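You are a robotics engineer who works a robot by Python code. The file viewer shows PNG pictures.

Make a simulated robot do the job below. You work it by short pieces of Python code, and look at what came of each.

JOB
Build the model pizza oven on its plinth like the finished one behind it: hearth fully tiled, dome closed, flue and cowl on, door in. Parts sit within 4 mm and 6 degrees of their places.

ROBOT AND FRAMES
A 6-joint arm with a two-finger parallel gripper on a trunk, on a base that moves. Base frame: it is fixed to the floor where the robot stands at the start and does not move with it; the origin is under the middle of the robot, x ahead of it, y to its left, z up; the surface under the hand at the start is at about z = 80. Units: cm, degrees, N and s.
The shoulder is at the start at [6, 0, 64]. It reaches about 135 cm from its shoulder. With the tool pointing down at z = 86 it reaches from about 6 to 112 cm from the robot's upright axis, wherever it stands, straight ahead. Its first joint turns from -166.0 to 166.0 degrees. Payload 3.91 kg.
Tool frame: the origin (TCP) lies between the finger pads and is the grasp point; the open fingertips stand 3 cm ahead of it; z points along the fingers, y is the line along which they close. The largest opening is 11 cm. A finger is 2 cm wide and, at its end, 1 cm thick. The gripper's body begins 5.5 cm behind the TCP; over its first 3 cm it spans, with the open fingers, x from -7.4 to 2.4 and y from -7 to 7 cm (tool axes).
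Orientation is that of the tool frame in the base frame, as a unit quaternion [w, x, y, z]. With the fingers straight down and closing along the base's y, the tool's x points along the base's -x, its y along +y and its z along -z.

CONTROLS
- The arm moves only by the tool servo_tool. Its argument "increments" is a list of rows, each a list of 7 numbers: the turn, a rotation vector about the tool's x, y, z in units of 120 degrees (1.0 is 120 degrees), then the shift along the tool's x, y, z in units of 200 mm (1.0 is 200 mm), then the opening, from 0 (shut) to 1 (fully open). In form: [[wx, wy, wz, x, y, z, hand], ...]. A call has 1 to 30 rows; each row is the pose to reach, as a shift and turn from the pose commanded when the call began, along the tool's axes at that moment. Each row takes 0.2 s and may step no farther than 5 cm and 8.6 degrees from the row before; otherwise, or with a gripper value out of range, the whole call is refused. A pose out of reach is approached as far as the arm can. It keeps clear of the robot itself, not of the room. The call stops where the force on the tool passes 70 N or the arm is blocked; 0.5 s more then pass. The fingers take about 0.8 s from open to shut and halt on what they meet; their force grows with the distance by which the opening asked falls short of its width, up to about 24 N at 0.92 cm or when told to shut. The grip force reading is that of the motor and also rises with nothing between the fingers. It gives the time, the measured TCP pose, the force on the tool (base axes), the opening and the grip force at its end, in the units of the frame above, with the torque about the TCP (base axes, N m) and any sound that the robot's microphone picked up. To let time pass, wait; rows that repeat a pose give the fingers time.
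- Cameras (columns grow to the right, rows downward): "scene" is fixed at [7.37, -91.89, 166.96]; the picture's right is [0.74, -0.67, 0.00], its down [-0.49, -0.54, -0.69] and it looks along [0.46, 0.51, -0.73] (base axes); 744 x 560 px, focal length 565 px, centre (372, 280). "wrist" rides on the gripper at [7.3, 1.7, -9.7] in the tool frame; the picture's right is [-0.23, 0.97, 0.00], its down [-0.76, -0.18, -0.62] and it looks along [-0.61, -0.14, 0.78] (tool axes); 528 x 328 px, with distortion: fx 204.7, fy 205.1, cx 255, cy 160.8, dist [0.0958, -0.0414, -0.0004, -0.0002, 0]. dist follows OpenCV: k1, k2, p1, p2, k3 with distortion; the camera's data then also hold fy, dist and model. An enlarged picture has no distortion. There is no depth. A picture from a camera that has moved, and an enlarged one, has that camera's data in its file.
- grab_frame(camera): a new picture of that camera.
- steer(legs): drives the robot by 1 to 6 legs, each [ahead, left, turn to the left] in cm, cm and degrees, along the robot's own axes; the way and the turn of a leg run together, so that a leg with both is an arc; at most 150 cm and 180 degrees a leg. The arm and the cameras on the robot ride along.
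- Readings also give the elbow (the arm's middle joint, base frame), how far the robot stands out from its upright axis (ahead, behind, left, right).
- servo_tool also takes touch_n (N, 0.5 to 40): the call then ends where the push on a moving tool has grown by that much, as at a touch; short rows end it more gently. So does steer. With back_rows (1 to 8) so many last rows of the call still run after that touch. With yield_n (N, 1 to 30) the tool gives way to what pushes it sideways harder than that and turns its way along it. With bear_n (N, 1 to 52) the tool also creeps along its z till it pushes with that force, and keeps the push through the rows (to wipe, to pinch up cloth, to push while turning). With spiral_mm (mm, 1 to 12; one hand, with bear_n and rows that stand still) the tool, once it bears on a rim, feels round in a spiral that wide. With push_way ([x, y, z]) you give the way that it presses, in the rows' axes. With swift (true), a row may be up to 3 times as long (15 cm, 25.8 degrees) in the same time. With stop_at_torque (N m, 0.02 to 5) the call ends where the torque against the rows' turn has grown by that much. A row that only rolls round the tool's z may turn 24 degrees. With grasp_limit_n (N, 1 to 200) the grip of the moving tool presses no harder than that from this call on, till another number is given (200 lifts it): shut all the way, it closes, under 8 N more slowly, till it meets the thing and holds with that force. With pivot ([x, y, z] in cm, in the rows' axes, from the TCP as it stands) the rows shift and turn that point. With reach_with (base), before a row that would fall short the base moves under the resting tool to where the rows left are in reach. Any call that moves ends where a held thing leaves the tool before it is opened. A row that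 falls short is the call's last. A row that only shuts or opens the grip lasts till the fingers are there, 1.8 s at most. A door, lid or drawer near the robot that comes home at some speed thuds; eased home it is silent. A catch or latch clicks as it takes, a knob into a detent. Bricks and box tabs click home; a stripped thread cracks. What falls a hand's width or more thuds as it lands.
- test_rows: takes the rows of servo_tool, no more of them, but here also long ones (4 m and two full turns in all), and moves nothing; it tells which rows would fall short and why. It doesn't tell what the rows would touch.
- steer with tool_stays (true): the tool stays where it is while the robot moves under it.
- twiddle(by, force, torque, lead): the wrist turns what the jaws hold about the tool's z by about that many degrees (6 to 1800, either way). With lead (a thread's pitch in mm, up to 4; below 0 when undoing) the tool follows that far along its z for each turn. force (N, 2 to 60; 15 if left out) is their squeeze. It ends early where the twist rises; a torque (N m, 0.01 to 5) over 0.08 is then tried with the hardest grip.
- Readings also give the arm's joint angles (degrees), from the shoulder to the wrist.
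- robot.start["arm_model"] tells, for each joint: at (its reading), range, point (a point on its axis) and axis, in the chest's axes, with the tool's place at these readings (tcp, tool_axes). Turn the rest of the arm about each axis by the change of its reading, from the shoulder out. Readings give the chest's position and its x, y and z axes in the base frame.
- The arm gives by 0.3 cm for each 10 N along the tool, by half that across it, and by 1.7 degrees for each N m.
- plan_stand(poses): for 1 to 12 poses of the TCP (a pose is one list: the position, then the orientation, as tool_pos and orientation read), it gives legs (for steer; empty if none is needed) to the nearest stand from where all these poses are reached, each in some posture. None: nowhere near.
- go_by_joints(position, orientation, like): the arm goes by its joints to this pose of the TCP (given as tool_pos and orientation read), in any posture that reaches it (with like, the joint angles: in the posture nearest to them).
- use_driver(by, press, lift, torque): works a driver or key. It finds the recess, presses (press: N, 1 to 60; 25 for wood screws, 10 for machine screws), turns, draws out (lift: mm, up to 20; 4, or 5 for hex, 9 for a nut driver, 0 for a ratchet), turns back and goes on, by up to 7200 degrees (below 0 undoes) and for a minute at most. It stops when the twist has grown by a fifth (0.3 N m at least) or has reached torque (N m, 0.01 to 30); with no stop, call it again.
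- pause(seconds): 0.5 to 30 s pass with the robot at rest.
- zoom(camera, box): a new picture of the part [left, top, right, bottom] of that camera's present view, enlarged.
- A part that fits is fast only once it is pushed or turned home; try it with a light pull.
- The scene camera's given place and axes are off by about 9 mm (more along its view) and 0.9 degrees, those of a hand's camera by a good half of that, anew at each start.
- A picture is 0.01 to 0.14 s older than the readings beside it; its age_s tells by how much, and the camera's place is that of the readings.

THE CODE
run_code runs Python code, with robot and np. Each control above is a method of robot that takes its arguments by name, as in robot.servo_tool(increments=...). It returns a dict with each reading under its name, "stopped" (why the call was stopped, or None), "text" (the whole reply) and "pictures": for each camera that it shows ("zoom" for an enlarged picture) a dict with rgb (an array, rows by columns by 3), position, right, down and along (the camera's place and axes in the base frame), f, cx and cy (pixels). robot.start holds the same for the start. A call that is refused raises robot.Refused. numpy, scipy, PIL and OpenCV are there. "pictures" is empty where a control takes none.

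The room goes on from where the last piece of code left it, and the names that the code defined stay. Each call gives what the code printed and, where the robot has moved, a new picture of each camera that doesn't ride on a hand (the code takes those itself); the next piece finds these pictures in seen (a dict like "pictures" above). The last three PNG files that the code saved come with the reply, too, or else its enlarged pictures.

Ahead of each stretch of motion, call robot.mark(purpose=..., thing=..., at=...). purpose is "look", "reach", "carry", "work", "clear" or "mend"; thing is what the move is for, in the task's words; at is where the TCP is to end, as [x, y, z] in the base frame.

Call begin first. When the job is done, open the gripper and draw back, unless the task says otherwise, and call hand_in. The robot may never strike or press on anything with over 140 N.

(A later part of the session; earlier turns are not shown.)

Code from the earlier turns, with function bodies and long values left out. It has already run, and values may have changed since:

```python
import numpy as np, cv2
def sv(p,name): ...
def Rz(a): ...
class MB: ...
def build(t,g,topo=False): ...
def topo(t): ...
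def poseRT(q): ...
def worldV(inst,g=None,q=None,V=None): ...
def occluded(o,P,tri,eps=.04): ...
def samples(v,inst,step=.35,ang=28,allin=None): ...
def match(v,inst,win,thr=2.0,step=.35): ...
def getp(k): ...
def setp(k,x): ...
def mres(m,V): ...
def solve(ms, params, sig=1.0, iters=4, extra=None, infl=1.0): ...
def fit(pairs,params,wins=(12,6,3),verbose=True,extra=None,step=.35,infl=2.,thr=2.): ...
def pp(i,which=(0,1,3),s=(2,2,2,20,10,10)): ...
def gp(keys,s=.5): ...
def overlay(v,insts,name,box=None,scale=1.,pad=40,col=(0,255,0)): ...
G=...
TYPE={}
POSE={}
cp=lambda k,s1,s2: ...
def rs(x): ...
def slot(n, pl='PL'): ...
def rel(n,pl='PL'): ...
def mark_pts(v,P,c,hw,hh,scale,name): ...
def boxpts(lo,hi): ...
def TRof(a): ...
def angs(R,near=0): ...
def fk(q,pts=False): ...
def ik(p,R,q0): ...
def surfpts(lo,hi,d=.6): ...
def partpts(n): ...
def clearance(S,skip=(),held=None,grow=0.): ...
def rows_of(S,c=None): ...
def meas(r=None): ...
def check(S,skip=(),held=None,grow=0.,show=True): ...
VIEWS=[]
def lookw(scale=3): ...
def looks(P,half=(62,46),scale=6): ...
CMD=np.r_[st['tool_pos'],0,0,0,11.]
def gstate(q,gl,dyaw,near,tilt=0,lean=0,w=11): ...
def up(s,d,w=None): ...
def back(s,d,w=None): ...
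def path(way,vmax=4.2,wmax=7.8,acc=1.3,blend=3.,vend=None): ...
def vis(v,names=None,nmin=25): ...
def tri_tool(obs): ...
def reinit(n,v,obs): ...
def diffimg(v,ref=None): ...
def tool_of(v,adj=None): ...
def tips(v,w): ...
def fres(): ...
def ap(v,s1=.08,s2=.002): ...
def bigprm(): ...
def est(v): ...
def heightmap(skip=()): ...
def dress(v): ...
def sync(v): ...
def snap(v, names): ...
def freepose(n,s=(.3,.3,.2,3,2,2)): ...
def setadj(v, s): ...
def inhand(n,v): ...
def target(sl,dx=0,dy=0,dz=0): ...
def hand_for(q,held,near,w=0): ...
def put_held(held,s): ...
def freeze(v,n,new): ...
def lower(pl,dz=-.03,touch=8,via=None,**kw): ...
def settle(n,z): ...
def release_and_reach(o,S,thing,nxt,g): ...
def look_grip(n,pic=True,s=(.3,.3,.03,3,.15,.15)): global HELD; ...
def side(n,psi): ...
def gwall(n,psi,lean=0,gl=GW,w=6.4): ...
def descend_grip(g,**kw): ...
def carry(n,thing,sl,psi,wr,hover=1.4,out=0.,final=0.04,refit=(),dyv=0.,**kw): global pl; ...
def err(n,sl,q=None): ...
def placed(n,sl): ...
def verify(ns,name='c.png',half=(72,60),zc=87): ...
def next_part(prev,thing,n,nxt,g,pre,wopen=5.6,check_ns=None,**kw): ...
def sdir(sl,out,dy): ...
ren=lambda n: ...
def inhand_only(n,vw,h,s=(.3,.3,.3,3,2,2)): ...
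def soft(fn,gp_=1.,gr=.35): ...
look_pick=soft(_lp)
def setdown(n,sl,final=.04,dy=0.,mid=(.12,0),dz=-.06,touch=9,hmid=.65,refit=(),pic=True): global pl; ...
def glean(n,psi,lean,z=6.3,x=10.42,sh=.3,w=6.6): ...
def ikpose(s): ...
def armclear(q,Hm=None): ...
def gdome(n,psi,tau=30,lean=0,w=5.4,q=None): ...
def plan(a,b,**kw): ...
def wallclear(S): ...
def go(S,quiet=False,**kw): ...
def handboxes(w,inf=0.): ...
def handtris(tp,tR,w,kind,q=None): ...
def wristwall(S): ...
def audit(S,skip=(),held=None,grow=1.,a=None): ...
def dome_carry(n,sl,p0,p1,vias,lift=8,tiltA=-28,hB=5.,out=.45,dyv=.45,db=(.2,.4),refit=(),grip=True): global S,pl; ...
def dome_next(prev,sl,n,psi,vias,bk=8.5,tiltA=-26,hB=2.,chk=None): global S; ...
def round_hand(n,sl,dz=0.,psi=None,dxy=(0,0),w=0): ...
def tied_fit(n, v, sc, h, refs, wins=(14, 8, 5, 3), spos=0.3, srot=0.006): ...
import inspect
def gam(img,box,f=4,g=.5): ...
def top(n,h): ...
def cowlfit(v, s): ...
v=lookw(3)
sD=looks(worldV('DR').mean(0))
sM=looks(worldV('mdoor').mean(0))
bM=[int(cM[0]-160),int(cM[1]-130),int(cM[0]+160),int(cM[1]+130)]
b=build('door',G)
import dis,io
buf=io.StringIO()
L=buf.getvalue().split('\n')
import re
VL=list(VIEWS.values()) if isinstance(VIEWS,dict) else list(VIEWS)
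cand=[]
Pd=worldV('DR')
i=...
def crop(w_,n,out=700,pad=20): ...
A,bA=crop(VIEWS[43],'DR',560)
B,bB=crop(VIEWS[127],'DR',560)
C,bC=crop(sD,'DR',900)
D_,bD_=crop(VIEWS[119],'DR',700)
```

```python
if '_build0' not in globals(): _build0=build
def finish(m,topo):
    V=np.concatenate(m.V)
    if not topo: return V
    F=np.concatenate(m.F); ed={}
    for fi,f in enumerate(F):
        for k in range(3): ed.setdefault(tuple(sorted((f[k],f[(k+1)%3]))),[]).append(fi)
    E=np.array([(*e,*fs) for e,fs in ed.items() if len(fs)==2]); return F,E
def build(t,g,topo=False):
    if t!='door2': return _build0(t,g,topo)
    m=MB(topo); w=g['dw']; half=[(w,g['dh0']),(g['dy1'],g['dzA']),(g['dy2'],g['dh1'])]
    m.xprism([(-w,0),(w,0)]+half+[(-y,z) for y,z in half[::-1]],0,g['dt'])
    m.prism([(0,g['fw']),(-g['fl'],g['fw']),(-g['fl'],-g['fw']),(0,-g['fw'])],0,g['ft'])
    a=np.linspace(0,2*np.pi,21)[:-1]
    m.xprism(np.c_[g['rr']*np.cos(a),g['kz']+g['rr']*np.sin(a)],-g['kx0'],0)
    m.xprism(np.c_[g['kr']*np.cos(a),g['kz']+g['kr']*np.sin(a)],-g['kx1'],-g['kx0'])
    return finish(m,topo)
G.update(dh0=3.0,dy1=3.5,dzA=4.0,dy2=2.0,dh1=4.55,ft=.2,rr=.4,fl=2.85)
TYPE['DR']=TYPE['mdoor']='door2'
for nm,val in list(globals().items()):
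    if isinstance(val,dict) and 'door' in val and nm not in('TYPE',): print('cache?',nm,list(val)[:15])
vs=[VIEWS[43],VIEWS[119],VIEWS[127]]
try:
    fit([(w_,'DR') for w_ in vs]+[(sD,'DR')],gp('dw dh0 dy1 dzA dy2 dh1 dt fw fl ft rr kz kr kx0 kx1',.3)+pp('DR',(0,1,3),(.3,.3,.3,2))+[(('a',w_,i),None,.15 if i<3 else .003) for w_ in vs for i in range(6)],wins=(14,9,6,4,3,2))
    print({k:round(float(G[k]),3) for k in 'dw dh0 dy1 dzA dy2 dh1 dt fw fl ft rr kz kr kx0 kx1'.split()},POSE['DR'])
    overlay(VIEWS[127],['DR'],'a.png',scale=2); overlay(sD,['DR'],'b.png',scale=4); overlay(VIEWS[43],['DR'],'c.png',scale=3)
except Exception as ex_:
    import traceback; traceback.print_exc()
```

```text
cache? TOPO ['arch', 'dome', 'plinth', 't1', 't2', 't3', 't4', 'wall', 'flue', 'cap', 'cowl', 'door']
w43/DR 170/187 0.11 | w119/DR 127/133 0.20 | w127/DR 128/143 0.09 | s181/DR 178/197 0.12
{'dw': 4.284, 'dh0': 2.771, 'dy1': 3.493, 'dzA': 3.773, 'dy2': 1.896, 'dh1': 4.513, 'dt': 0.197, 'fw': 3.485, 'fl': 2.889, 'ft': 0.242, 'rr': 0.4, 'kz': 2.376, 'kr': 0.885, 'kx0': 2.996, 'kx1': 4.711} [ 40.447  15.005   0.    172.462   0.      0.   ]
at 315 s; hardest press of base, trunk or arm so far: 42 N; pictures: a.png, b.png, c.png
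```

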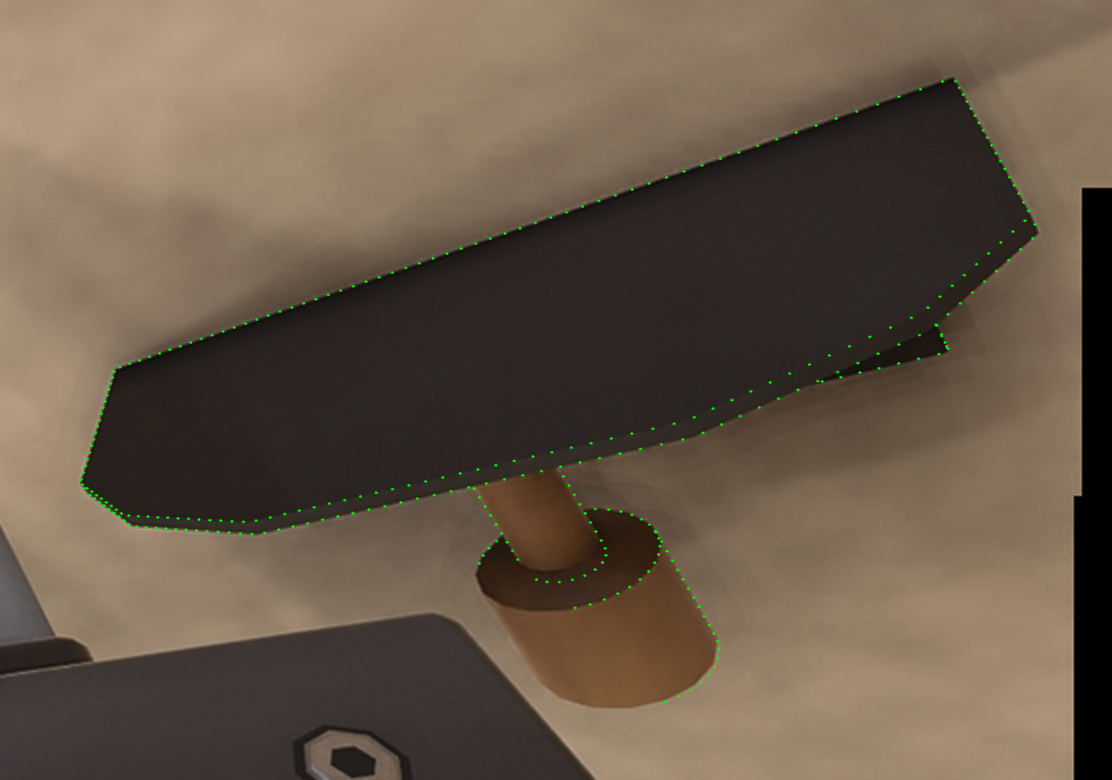

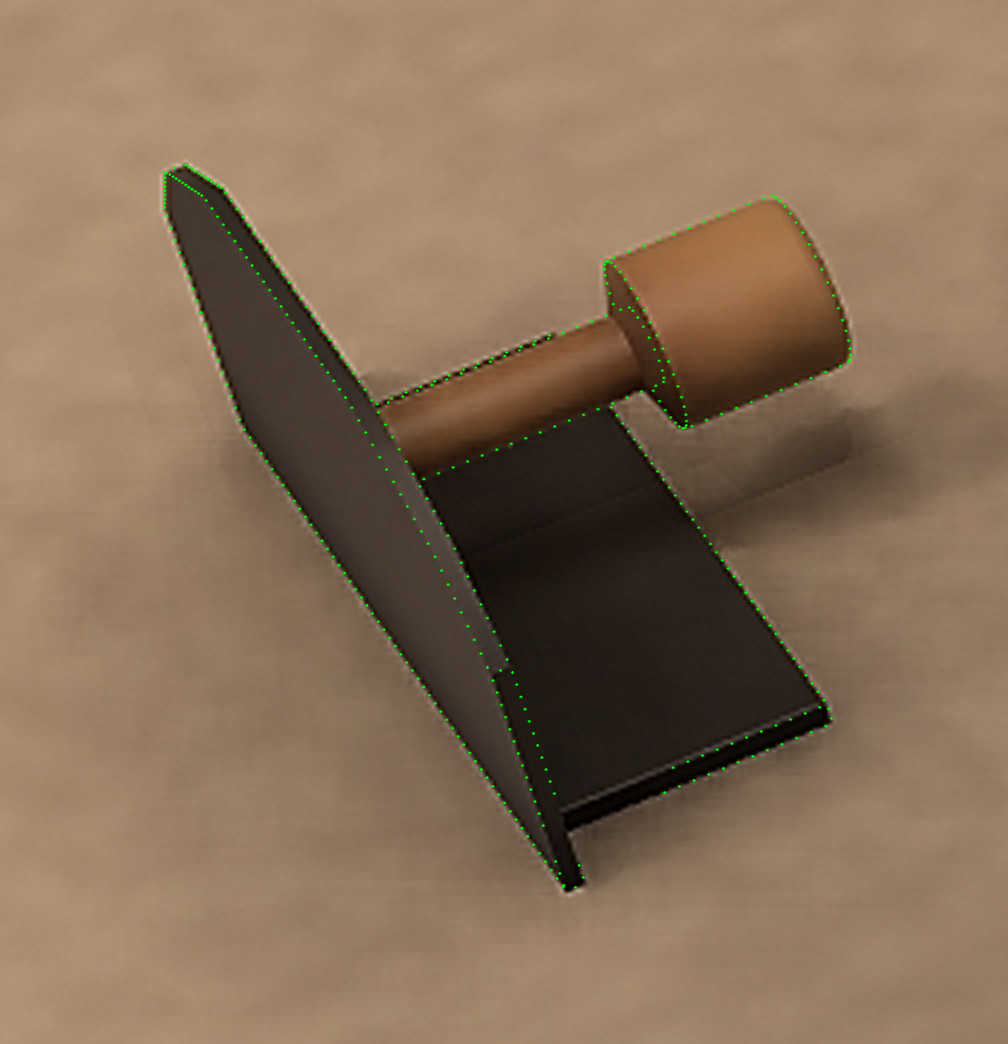

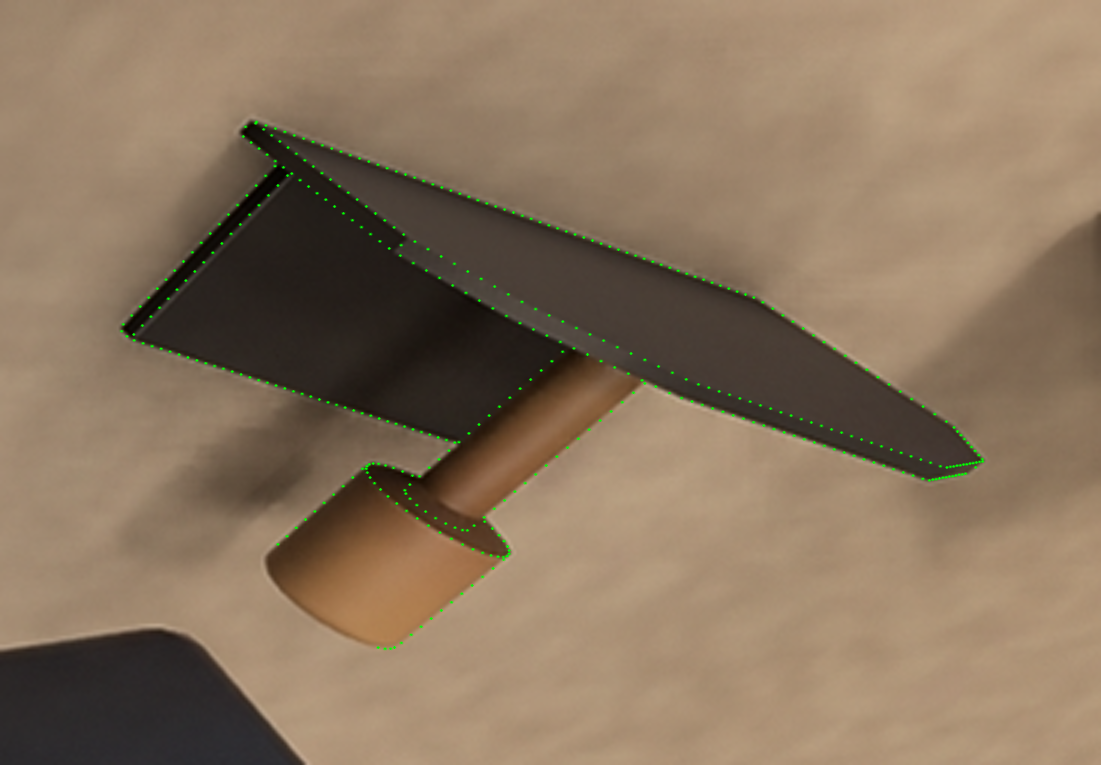

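```python
print(rel('march','mPL'),rel('mt4','mPL'),rel('mdoor','mPL'),POSE['mPL'])
old=POSE['mdoor'].copy()
v6=lookw(6); setadj(v6,est(v))
print(v6.img.shape, vis(v6))
mref=[k for k in vis(v6) if k[0]=='m']
fit([(v6,k) for k in mref if k!='mdoor'],[(('a',v6,i),None,.3 if i<3 else .006) for i in range(6)],wins=(14,8,5,3))
fit([(v6,k) for k in mref]+[(sM,'mdoor'),(sM,'march'),(sM,'mt4')],[(('a',v6,i),None,.3 if i<3 else .006) for i in range(6)]+pp('mdoor',(0,1,3),(.3,.3,.3,1))+pp('mt4',(0,1),(.1,.1,.1))+pp('march',(0,1),(.1,.1,.1)),wins=(8,5,3,2))
print(rel('march','mPL'),rel('mt4','mPL'),rel('mdoor','mPL'))
overlay(v6,['mdoor','mt4'],'a.png',scale=2,pad=100); overlay(sM,['mdoor','march','mt4'],'c.png',box=bM,scale=3)
```

```text
[  -0.01     0.013    3.17  -180.       0.       0.   ] [-10.135   0.      1.98    0.      0.      0.   ] [-9.7  -0.    3.48  0.    0.    0.  ] [ 78.496 -11.212   6.032  10.579   0.      0.   ]
(1476, 3168, 3) ['AR', 'D2', 'D3', 'D4', 'D5', 'D7', 'W1', 'W3', 'FL', 'CAP', 'CW', 'DR', 'mPL', 'mt4', 'march', 'mdoor', 'mcap', 'mw2', 'md-2', 'md-1', 'md0']
w183/mPL 335/375 0.41 | w183/mt4 38/39 0.34 | w183/march 145/224 0.95 | w183/mcap 43/69 1.01 | w183/mw2 84/90 0.49 | w183/md-2 31/55 1.20 | w183/md-1 58/115 1.49 | w183/md0 60/63 0.23
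w183/mPL 337/374 0.40 | w183/mt4 43/45 0.22 | w183/march 175/215 0.82 | w183/mdoor 114/138 0.49 | w183/mcap 47/70 0.74 | w183/mw2 82/90 0.40 | w183/md-2 33/55 1.21 | w183/md-1 57/115 1.41 | w183/md0 60/63 0.24 | s182/mdoor 109/126 0.55 | s182/march 231/247 0.33 | s182/mt4 39/39 0.15
[   0.005    0.012    3.17  -180.       0.       0.   ] [-10.144   0.02    1.98    0.      0.      0.   ] [-9.662  0.047  3.48  -0.037  0.     0.   ]
at 315 s; hardest press of base, trunk or arm so far: 42 N; pictures: a.png, c.png
```

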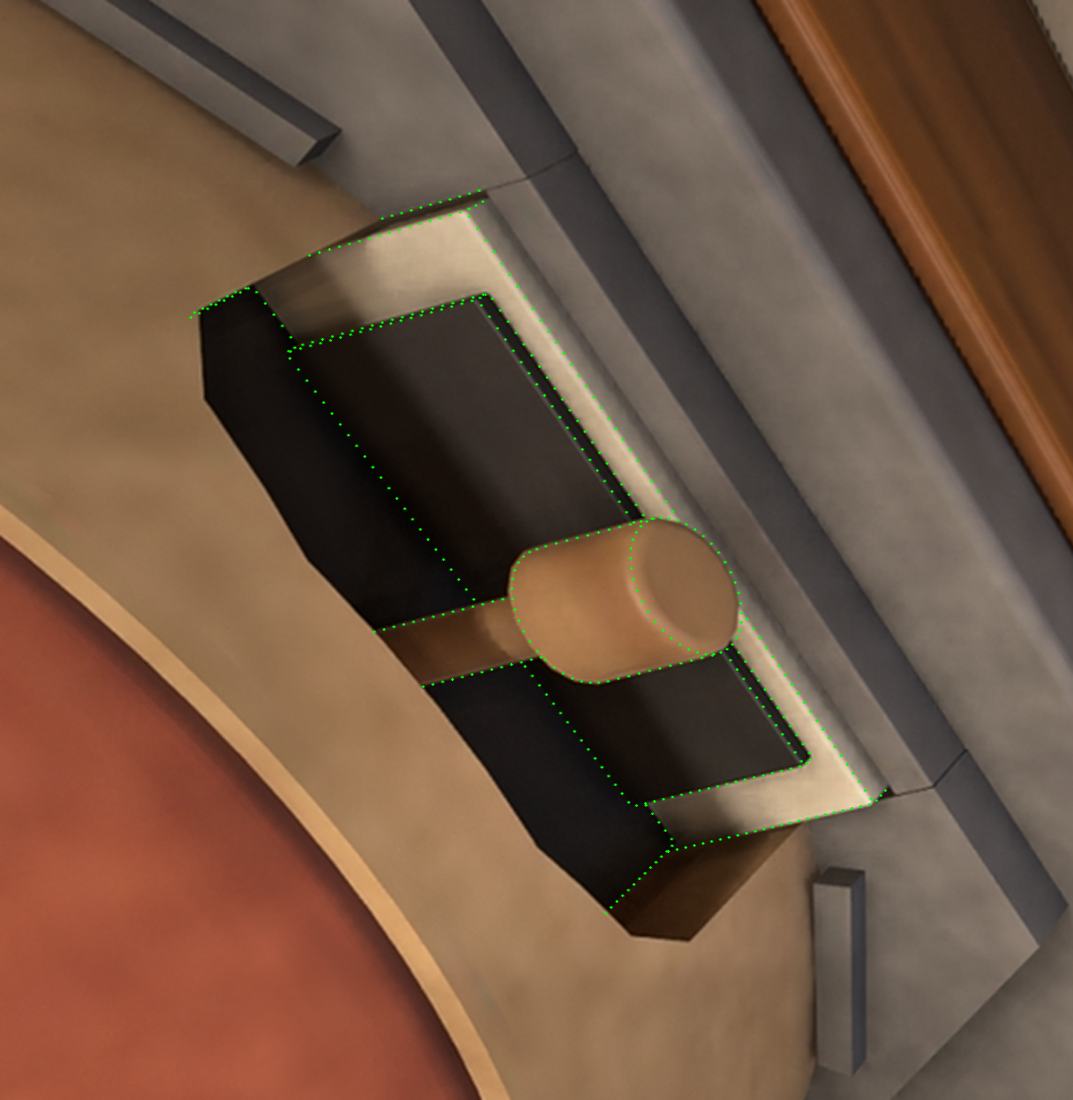

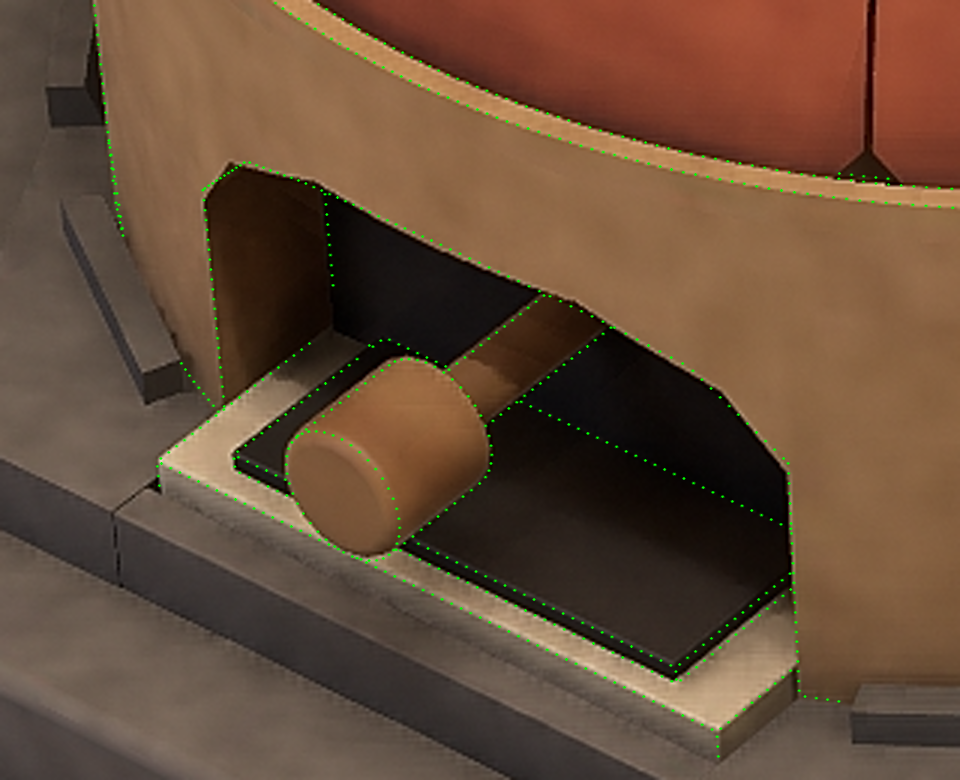

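```python
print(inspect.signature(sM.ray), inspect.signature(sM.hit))
def on_cyl(vw,uv,pl,R):
    o_=vw.ray(np.array([uv],float)); 
    if isinstance(o_,tuple): p,d=o_; d=np.ravel(d)
    else: p,d=vw.pose()[0],np.ravel(o_)
    q=POSE[pl]; p=Rz(q[3]).T@(np.ravel(p)-q[:3]-[0,0,G['zt']]); d=Rz(q[3]).T@d
    A=d[:2]@d[:2]; B=2*p[:2]@d[:2]; C=p[:2]@p[:2]-R*R; t=(-B-np.sqrt(B*B-4*A*C))/(2*A); return p+t*d
print(sM.pose())
for uv in [(205,200),(232,163),(315,182),(578,302),(720,392),(787,468),(221,402),(795,660)]:
    P=on_cyl(sM,(bM[0]+(uv[0]+.5)/3-.5,bM[1]+(uv[1]+.5)/3-.5),'mPL',12.42); print(uv,P-[0,0,3.48])
uv0=v6.proj(np.r_[worldV('mdoor'),worldV('mt4')]); 
c6=v6.proj(worldV('mdoor').mean(0)[None])[0]; b6=[int(c6[0]-260),int(c6[1]-260),int(c6[0]+260),int(c6[1]+260)]
sv(gam(v6.img,b6,2,.7),'a.png'); print(b6)
sA=looks(slot('door')[:3]+[0,0,G['zt']+2]); overlay(sA,['AR','T4'],'b.png',box=[180,130,560,430],scale=3)
```

```text
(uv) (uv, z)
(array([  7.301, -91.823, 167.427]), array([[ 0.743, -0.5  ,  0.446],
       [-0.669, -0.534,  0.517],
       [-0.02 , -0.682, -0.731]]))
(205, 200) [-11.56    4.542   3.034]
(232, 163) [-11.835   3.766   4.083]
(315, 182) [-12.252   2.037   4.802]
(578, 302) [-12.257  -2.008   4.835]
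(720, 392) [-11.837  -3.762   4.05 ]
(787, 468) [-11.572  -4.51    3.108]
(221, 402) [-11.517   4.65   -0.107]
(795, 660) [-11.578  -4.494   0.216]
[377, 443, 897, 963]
at 315 s; hardest press of base, trunk or arm so far: 42 N; pictures: a.png, b.png
```

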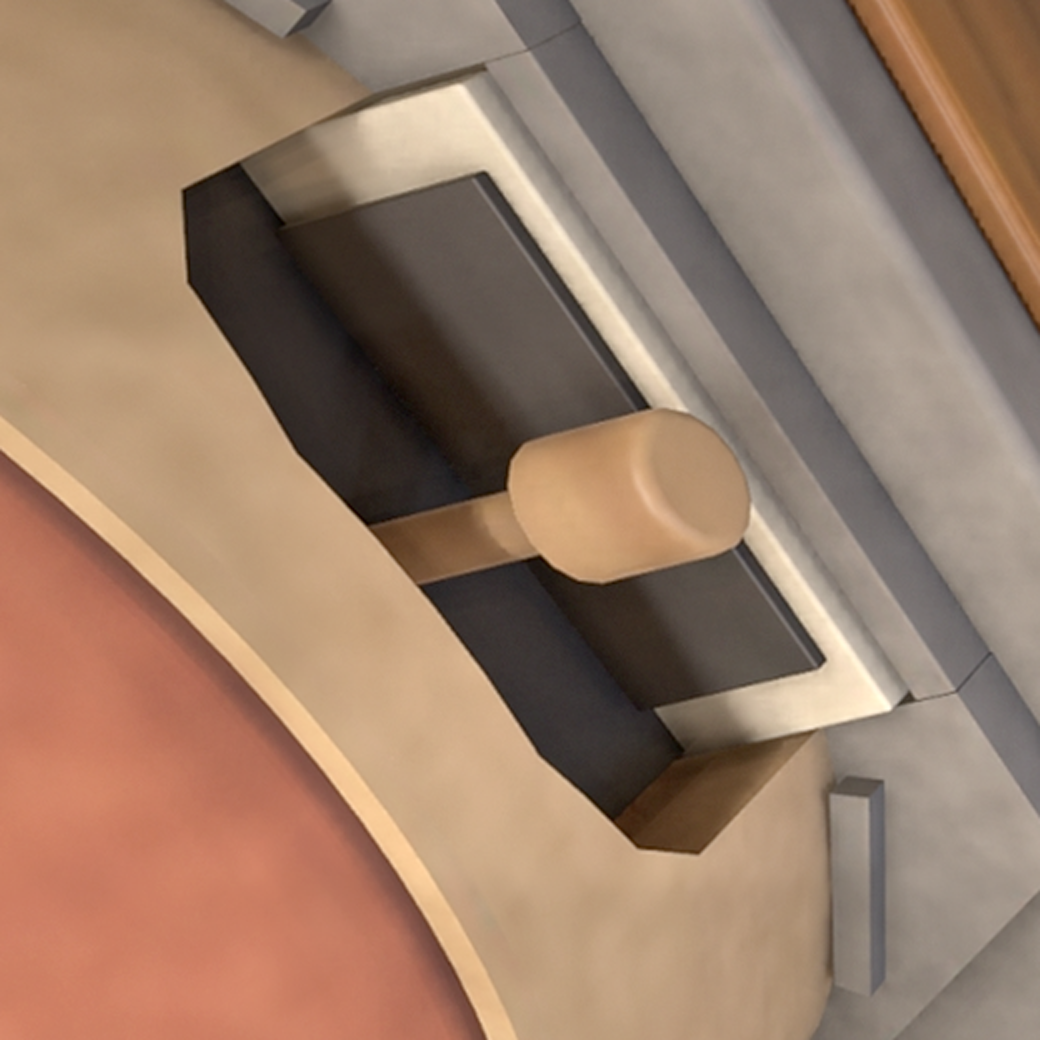

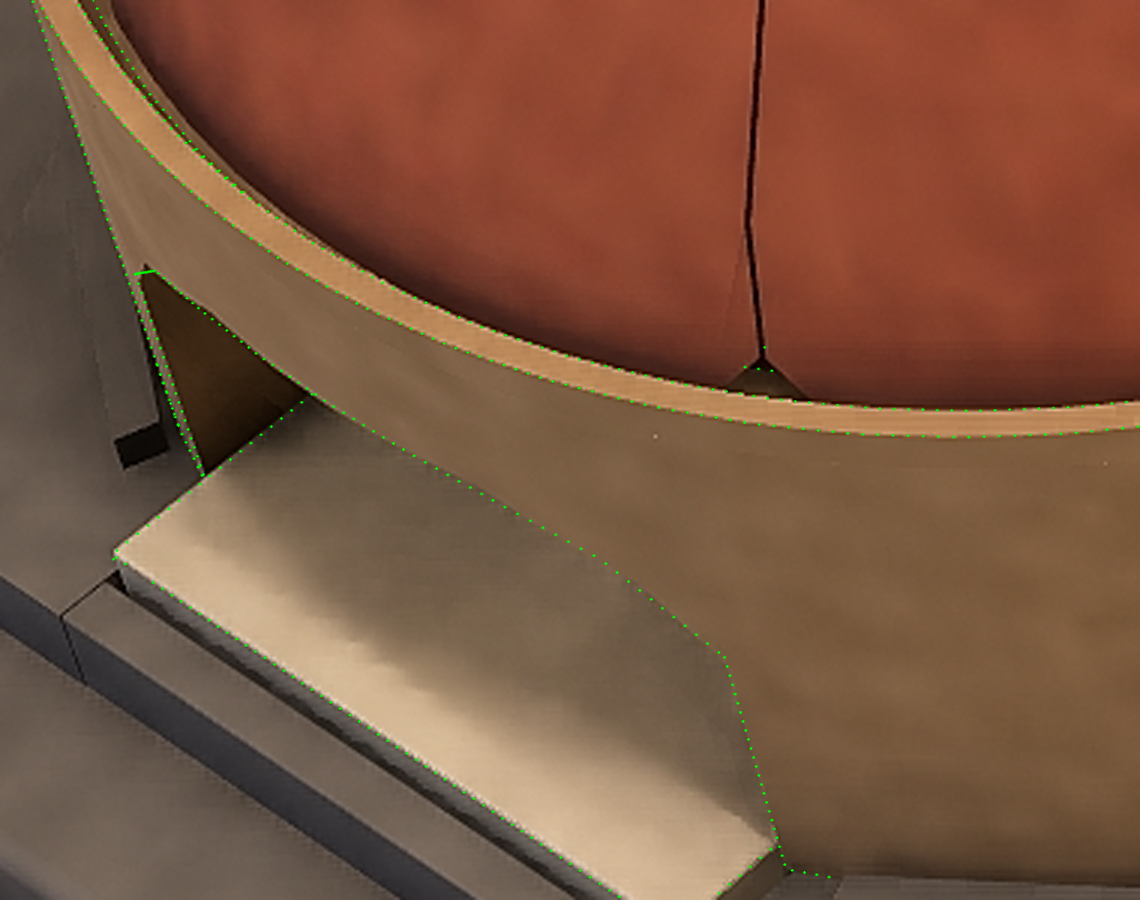

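```python
DRX=-9.68
def doorgrip(q,lean=-45,past=1.2,kx=-3.86,w=5.,near=100):
    s_=gstate(q,[kx,0,G['kz']],0,near,0,lean,w); R=TRof(s_[3:6]); s_[:3]-=R[:,2]*(3.05-past); return s_
Hm=heightmap(('DR',))
for lean in(-42,-45,-48):
    g=doorgrip(POSE['DR'],lean); p=doorgrip(slot('door'),lean)
    for nm,x in(('pick',g),('pre',back(g,6)),('place',p),('before',p-np.r_[Rz(10.56)@[5,0,0],0,0,0,0])):
        q=ikpose(x)[0]; P=fk(q,True)[2]
        print(lean,nm,x.round(1),'q',q.round(0),'arm',round(armclear(q,Hm),1),round(armclear(q),1),'clear',clearance(x[None],('DR',),None,.5).round(1),'z axis',TRof(x[3:6])[:,2].round(2))
        if lean==-45: print(np.array(P).round(1))
print(handboxes(5,0))
```

```text
-42 pick [ 45.5  14.3  83.8 172.5   0.  -42.    5. ] q [ -42.   19.    0.   97.   30.   94. -137.] arm 4.3 11.0 clear [[ 3.   0.9 99. ]] z axis [-0.66  0.09 -0.74]
-42 pre [ 49.5  13.8  88.3 172.5   0.  -42.    5. ] q [ -39.   20.    0.   90.   30.  100. -136.] arm 3.5 10.4 clear [[ 7.5  5.3 99. ]] z axis [-0.66  0.09 -0.74]
-42 place [ 29.7 -20.3  87.3  10.6   0.  -42.    5. ] q [-46. -40.   0. 145. -34.  44.  53.] arm 12.7 20.9 clear [[-0.  -5.3 99. ]] z axis [ 0.66  0.12 -0.74]
-42 before [ 24.8 -21.2  87.3  10.6   0.  -42.    5. ] q [-56. -45.   0. 147. -37.  52.  62.] arm 17.3 20.9 clear [[ 6.5  4.3 99. ]] z axis [ 0.66  0.12 -0.74]
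-45 pick [ 45.6  14.3  83.8 172.5   0.  -45.    5. ] q [ -41.   20.    0.   96.   32.   96. -138.] arm 3.7 10.6 clear [[ 2.3  0.9 99. ]] z axis [-0.7   0.09 -0.71]
[[  2.6 -36.7  49. ]
 [  2.6 -36.7  64. ]
 [  7.1 -32.8  80.8]
 [ 21.  -20.8 118.3]
 [ 34.5  -9.3 114.7]
 [ 59.9  12.4  98.3]
 [ 55.   13.1  93.3]]
-45 pre [ 49.8  13.8  88.  172.5   0.  -45.    5. ] q [ -39.   21.    0.   90.   31.  102. -137.] arm 2.7 9.9 clear [[ 6.5  5.1 99. ]] z axis [-0.7   0.09 -0.71]
[[  2.6 -36.7  49. ]
 [  2.6 -36.7  64. ]
 [  7.6 -32.7  80.6]
 [ 22.7 -20.8 117.7]
 [ 36.8  -9.6 115.8]
 [ 64.1  11.9 102.5]
 [ 59.2  12.5  97.6]]
-45 place [ 29.6 -20.3  87.3  10.6   0.  -45.    5. ] q [-47. -41.   0. 146. -38.  42.  58.] arm 13.2 20.9 clear [[ 0.7 -5.2 99. ]] z axis [ 0.7   0.13 -0.71]
[[  2.6 -36.7  49. ]
 [  2.6 -36.7  64. ]
 [ -5.4 -45.1  77.5]
 [-21.5 -62.3 112. ]
 [ -9.1 -49.1 111.7]
 [ 15.4 -22.9 101.7]
 [ 20.2 -22.   96.8]]
-45 before [ 24.7 -21.2  87.3  10.6   0.  -45.    5. ] q [-59. -46.   0. 148. -41.  52.  66.] arm 17.9 20.9 clear [[ 5.8  4.3 99. ]] z axis [ 0.7   0.13 -0.71]
[[  2.6 -36.7  49. ]
 [  2.6 -36.7  64.1]
 [ -4.2 -47.6  76.4]
 [-18.3 -70.1 108.6]
 [ -8.8 -54.8 109.5]
 [ 10.5 -23.9 101.7]
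 [ 15.3 -22.9  96.8]]
-48 pick [ 45.6  14.3  83.7 172.5   0.  -48.    5. ] q [ -41.   21.    0.   96.   34.   98. -138.] arm 3.1 10.3 clear [[ 1.5  0.9 99. ]] z axis [-0.74  0.1  -0.67]
-48 pre [ 50.1  13.7  87.7 172.5   0.  -48.    5. ] q [ -38.   22.    0.   90.   33.  104. -137.] arm 1.9 9.5 clear [[ 5.5  4.9 99. ]] z axis [-0.74  0.1  -0.67]
-48 place [ 29.6 -20.3  87.2  10.6   0.  -48.    5. ] q [-49. -41.   0. 147. -43.  41.  63.] arm 13.6 20.9 clear [[ 1.5 -5.2 99. ]] z axis [ 0.73  0.14 -0.67]
-48 before [ 24.6 -21.2  87.2  10.6   0.  -48.    5. ] q [-61. -47.   0. 149. -46.  52.  71.] arm 18.4 20.9 clear [[ 5.   4.3 99. ]] z axis [ 0.73  0.14 -0.67]
[(array([-2.4, -5.7, -8.5]), array([ 2.4,  5.7, -5.5])), (array([ -2.4,  -5.5, -11. ]), array([ 2.4,  5.5, -8.5])), (array([-12. ,  -3.8, -17. ]), array([-4.5,  3.8, -3.3])), (array([  6,   0, -13]), array([10.5,  3.6, -8.5])), (array([ -4.8,  -4.8, -25. ]), array([  4.8,   4.8, -11. ])), (array([-1. ,  2.5,  1.2]), array([1. , 3.5, 3. ])), (array([-1.05,  2.5 , -3.5 ]), array([1.05, 4.  , 1.2 ])), (array([-1.25,  2.5 , -7.  ]), array([ 1.25,  4.3 , -3.5 ])), (array([-1. , -3.5,  1.2]), array([ 1. , -2.5,  3. ])), (array([-1.05, -4.  , -3.5 ]), array([ 1.05, -2.5 ,  1.2 ])), (array([-1.25, -4.3 , -7.  ]), array([ 1.25, -2.5 , -3.5 ]))]
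at 315 s; hardest press of base, trunk or arm so far: 42 N; pictures: none, as the robot has not moved
```

```python
o=CMD.copy(); o[6]=8.
g=doorgrip(POSE['DR'],-46,kx=-3.95,w=5.); pre=up(g,4.5)
way=[o,up(o,4.),np.array([44.0,-8,113.5,108,0,-3,8.]),np.array([43.5,8,103,145,0,-27,6.]),up(pre,4.),pre]
S=path(way)
Hm=heightmap(('DR',))
def fore(x):
    q=ikpose(x)[0]; P=np.array(fk(q,True)[2]); C=np.array([[*POSE['CW'][:2],z] for z in np.arange(97,109.4,.5)]); out=[]
    for a_,b_ in((P[3],P[4]),(P[4],P[5]),(P[5],P[6])):
        d=b_-a_; t=np.clip((C-a_)@d/(d@d),0,1)[:,None]; out.append(np.linalg.norm(C-a_-t*d,axis=1).min())
    return q,out
for x in S:
    q,f=fore(x); print(x.round(1),q.round(0),np.round(f,1),round(armclear(q,Hm),1))
print(audit(S,skip=('CW','FL'),a=o)[0]); print(audit(S[3:],a=S[2])[0])
```

```text
[ 44.3 -17.7 110.2  99.8  -0.2   0.3   8. ] [-25. -13.   0.  99.  -0.  93. -75.] [42.  21.6 14.7] 14.7
[ 44.3 -17.4 112.1 100.1  -0.2   0.2   8. ] [-25. -12.   0.  97.  -0.  95. -75.] [42.1 23.5 16.6] 16.4
[ 44.2 -14.8 113.4 102.3  -0.2  -0.7   8. ] [-28. -11.   0.  95.   1.  96. -75.] [41.4 24.8 18.1] 17.6
[ 44.1 -10.8 113.5 105.6  -0.1  -2.1   8. ] [-32.  -9.   0.  93.   2.  96. -74.] [40.1 25.  19. ] 17.7
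[ 44.   -6.9 112.7 110.7  -0.   -4.8   7.8] [-34.  -8.   0.  92.   5.  94. -77.] [38.6 24.6 19.7] 17.2
[ 43.9  -4.1 111.  117.    0.   -8.8   7.5] [-35.  -7.   0.  93.   9.  92. -82.] [37.1 23.3 19.2] 15.7
[ 43.8  -1.4 109.2 123.3   0.  -12.9   7.2] [-36.  -5.   0.  94.  13.  91. -87.] [35.5 21.9 19.2] 14.2
[ 43.7   1.3 107.4 129.5   0.  -17.    6.8] [-37.  -3.   0.  95.  17.  90. -93.] [33.5 20.6 19.6] 12.7
[ 43.6   4.  105.6 135.8   0.  -21.    6.5] [-38.  -1.   0.  95.  21.  90. -99.] [31.2 19.5 20.7] 11.5
[ 43.6   6.7 103.8 142.1   0.  -25.1   6.2] [ -39.    2.    0.   94.   24.   91. -105.] [28.8 18.6 22.3] 10.4
[ 43.8   8.7 101.7 148.3   0.  -29.3   5.9] [ -39.    4.    0.   94.   28.   92. -111.] [26.1 17.5 23.9] 9.1
[ 44.2  10.2  99.3 154.4   0.  -33.5   5.7] [ -39.    7.    0.   94.   30.   94. -117.] [23.3 16.2 25.5] 7.7
[ 44.7  11.6  96.9 160.5   0.  -37.8   5.4] [ -40.   11.    0.   93.   32.   97. -123.] [20.4 15.3 27.7] 6.6
[ 45.2  12.9  94.6 166.4   0.  -41.8   5.2] [ -40.   14.    0.   92.   33.  100. -128.] [17.9 14.8 30. ] 6.0
[ 45.6  14.   92.3 170.9   0.  -44.9   5.1] [ -41.   17.    0.   91.   33.  103. -133.] [16.2 14.5 31.9] 5.6
[ 45.7  14.3  90.2 172.3   0.  -45.9   5. ] [ -41.   18.    0.   92.   33.  102. -135.] [15.3 14.1 32.6] 5.1
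[ 45.7  14.3  88.8 172.5   0.  -46.    5. ] [ -41.   19.    0.   93.   33.  101. -135.] [15.  13.9 32.6] 4.7
[ 45.7  14.3  88.2 172.5   0.  -46.    5. ] [ -41.   19.    0.   93.   33.  101. -136.] [14.8 13.8 32.6] 4.5
18 rows; every row is in reach ; j5 max 103, j6 -136..-74, elbow min 91, arm clear 10.1, wrist-wall 21.5
   clearance [9.7, 11.6, 12.9, 13.0, 12.9, 13.2, 17.1, 15.8, 15.1, 20.6, 15.7, 12.9, 10.6, 8.4, 9.2, 7.0, 5.7, 5.1]
True
15 rows; every row is in reach ; j5 max 103, j6 -136..-74, elbow min 91, arm clear 4.5, wrist-wall 21.5
   clearance [11.6, 11.0, 8.4, 17.1, 15.8, 15.1, 20.6, 15.7, 12.9, 10.6, 8.4, 9.2, 7.0, 5.7, 5.1]
True
at 315 s; hardest press of base, trunk or arm so far: 42 N; pictures: scene
```

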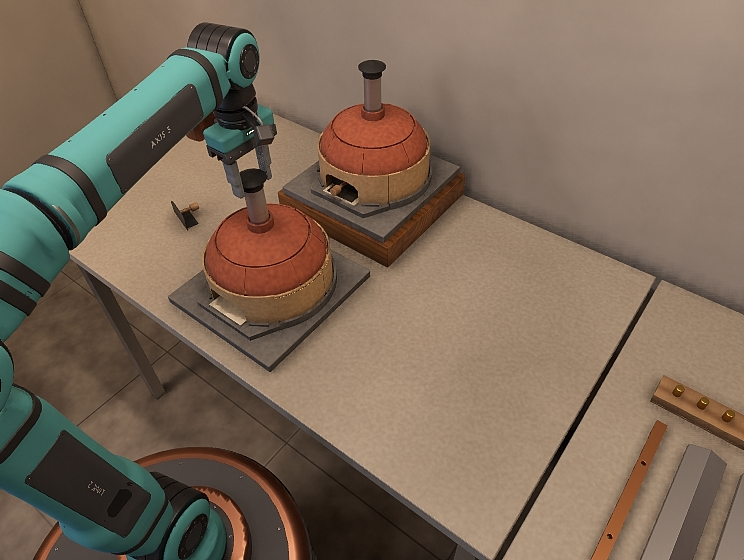

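```python
r=release_and_reach(o,S,'cowl','door',g)
vv,sc=look_pick('DR')
print(POSE['DR'],CMD)
s=looks(slot('cowl')[:3]+[0,0,G['zt']-2],(62,46))
overlay(s,['FL','CW','CAP'],'c.png')
```

```text
t 320.0 w 5.09 F [-0.5, 0.2, 0.4] T [-0.01, 0.01, 0.01] grip 0.0 q [-41.1, 18.1, 0.0, 93.6, 32.9, 100.6, -135.4]
w186/DR 179/183 0.31
hand est-cmd [ 0.01  -0.13   0.124 -0.011  0.06  -0.006] part moved [-0.    -0.001  0.    -0.004  0.     0.   ]
[ 40.447  15.004   0.    172.458   0.      0.   ] [ 45.693  14.182  88.372 172.459   0.021 -46.002   5.   ]
at 320 s; hardest press of base, trunk or arm so far: 42 N; pictures: scene, a.png, b.png, c.png
```

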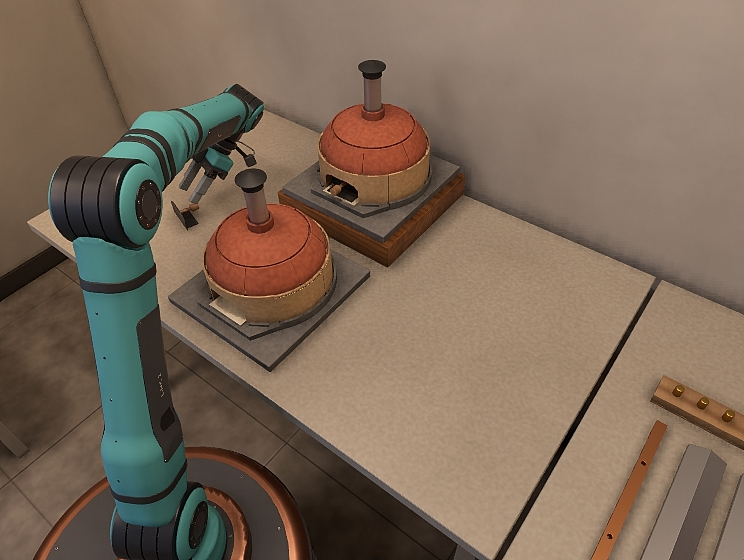

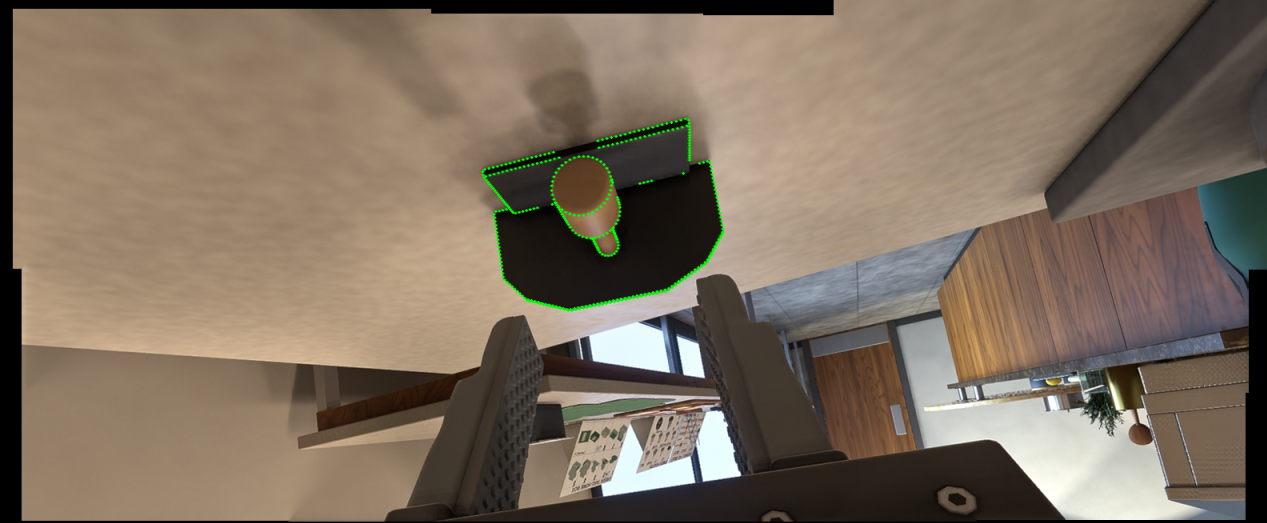

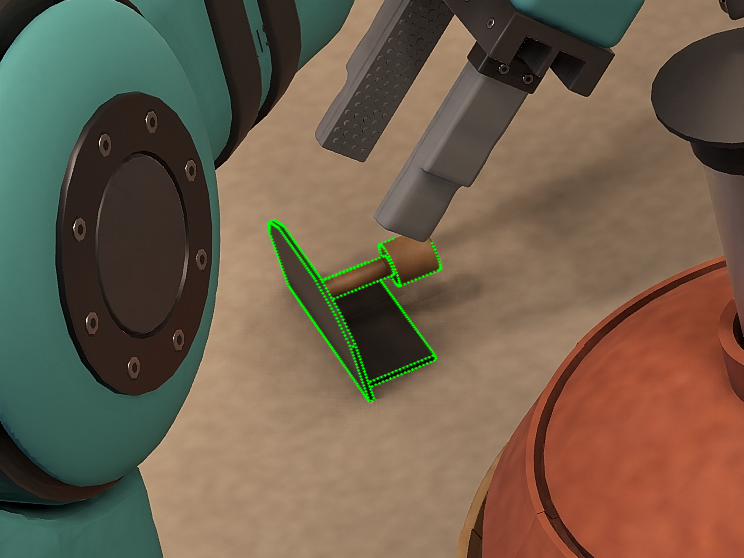

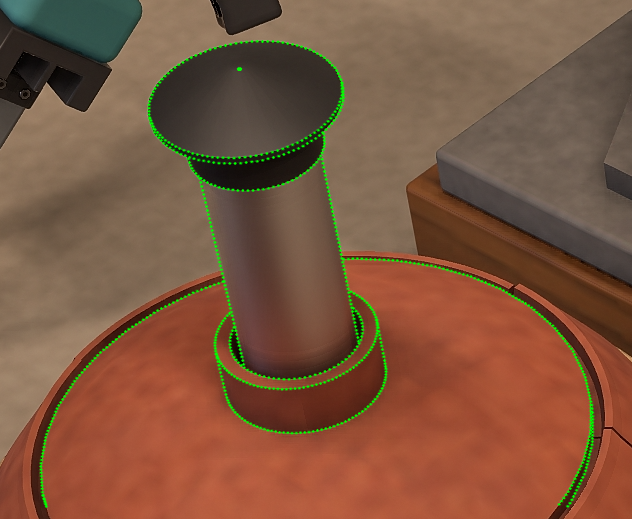

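```python
tp,tR=tool_of(vv)
sh=looks(tp+tR@[2,0,-8],(62,46))
im=sh.img.copy()
for k,(lo,hi) in enumerate(handboxes(5,0)):
    if k in(0,2,3,5,8):
        B=boxpts(lo,hi)@tR.T+tp; uv=sh.proj(B); Bl=boxpts(lo,hi)
        for i in range(8):
            for j in range(i):
                if (np.abs(Bl[i]-Bl[j])>1e-6).sum()==1: cv2.line(im,tuple(uv[i].round().astype(int).tolist()),tuple(uv[j].round().astype(int).tolist()),(0,255,0),1)
sv(cv2.resize(im,None,fx=1.6,fy=1.6,interpolation=cv2.INTER_CUBIC),'a.png')
g=doorgrip(POSE['DR'],-46,kx=-3.95,w=5.); print(g, clearance(g[None],('DR',),None,.5))
```

```text
[ 45.683  14.31   83.747 172.458   0.    -46.      5.   ] [[ 2.013  0.858 99.   ]]
at 320 s; hardest press of base, trunk or arm so far: 42 N; pictures: a.png
```

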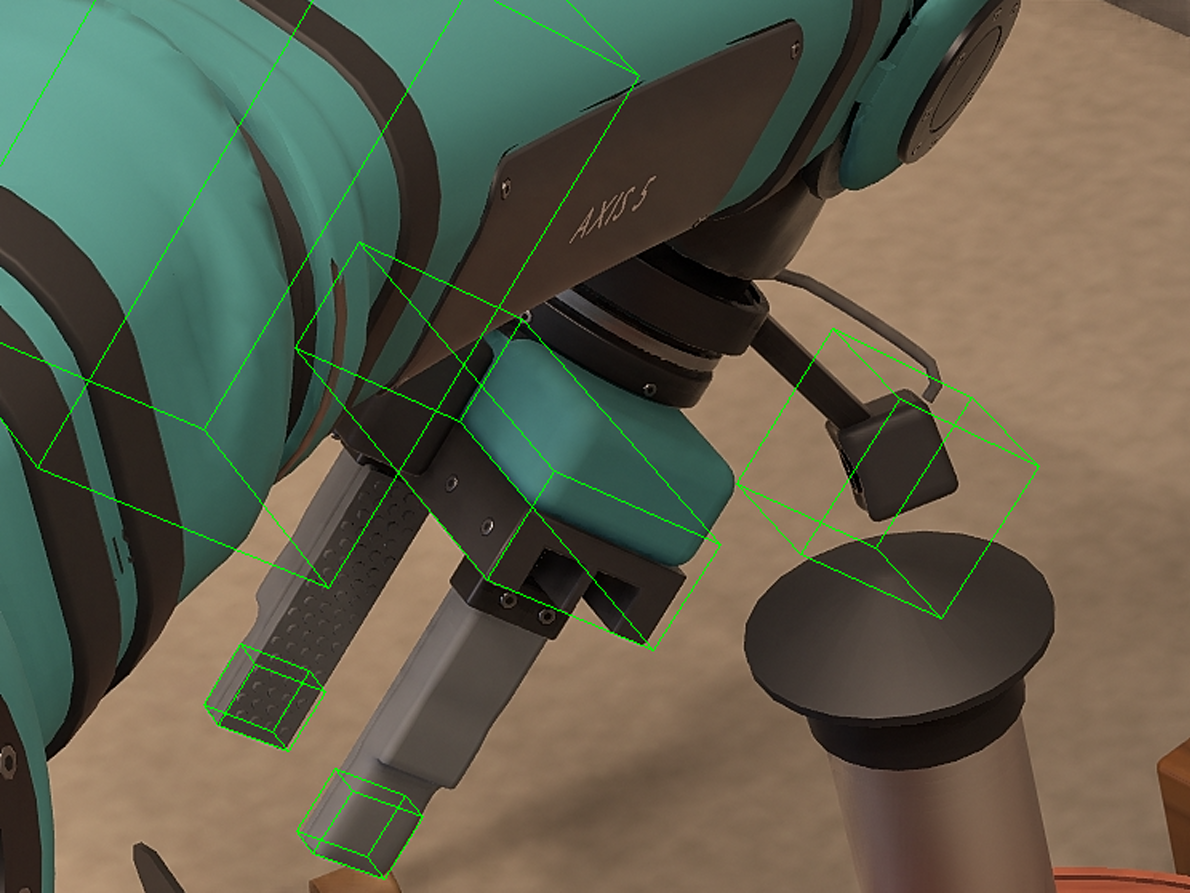

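```python
r=descend_grip(g)
v=lookw(3); setadj(v,CMD); sc=looks(worldV('DR').mean(0)); old=POSE['DR'].copy()
fit([(v,'DR'),(sc,'DR')],freepose('DR',(.3,.3,.05,3,1,1))+[(('a',v,i),None,.1 if i<3 else .003) for i in range(6)],wins=(16,10,6,3,2))
HELD=inhand('DR',v); print(POSE['DR']-old, est(v)-CMD[:6], HELD)
overlay(v,['DR'],'a.png',box=[400,150,1200,654],scale=1.5); overlay(sc,['DR'],'b.png',box=[220,140,520,440],scale=3)
```

```text
t 322.6 w 1.7 F [-0.1, -0.3, 2.0] T [0.04, 0.04, 0.05] grip 24.6 q [-41.1, 19.8, 0.0, 96.2, 32.6, 97.1, -137.6]
w189/DR 77/78 0.27 | s190/DR 128/135 0.10
[0.008 0.043 0.005 0.162 0.199 0.081] [ 0.091  0.033  0.077 -0.021 -0.001 -0.106] ('DR', array([[-0.695,  0.005, -0.719],
       [ 0.003,  1.   ,  0.003],
       [ 0.719, -0.   , -0.695]]), array([-1.029,  0.003,  6.455]))
at 323 s; hardest press of base, trunk or arm so far: 42 N; pictures: scene, a.png, b.png
```

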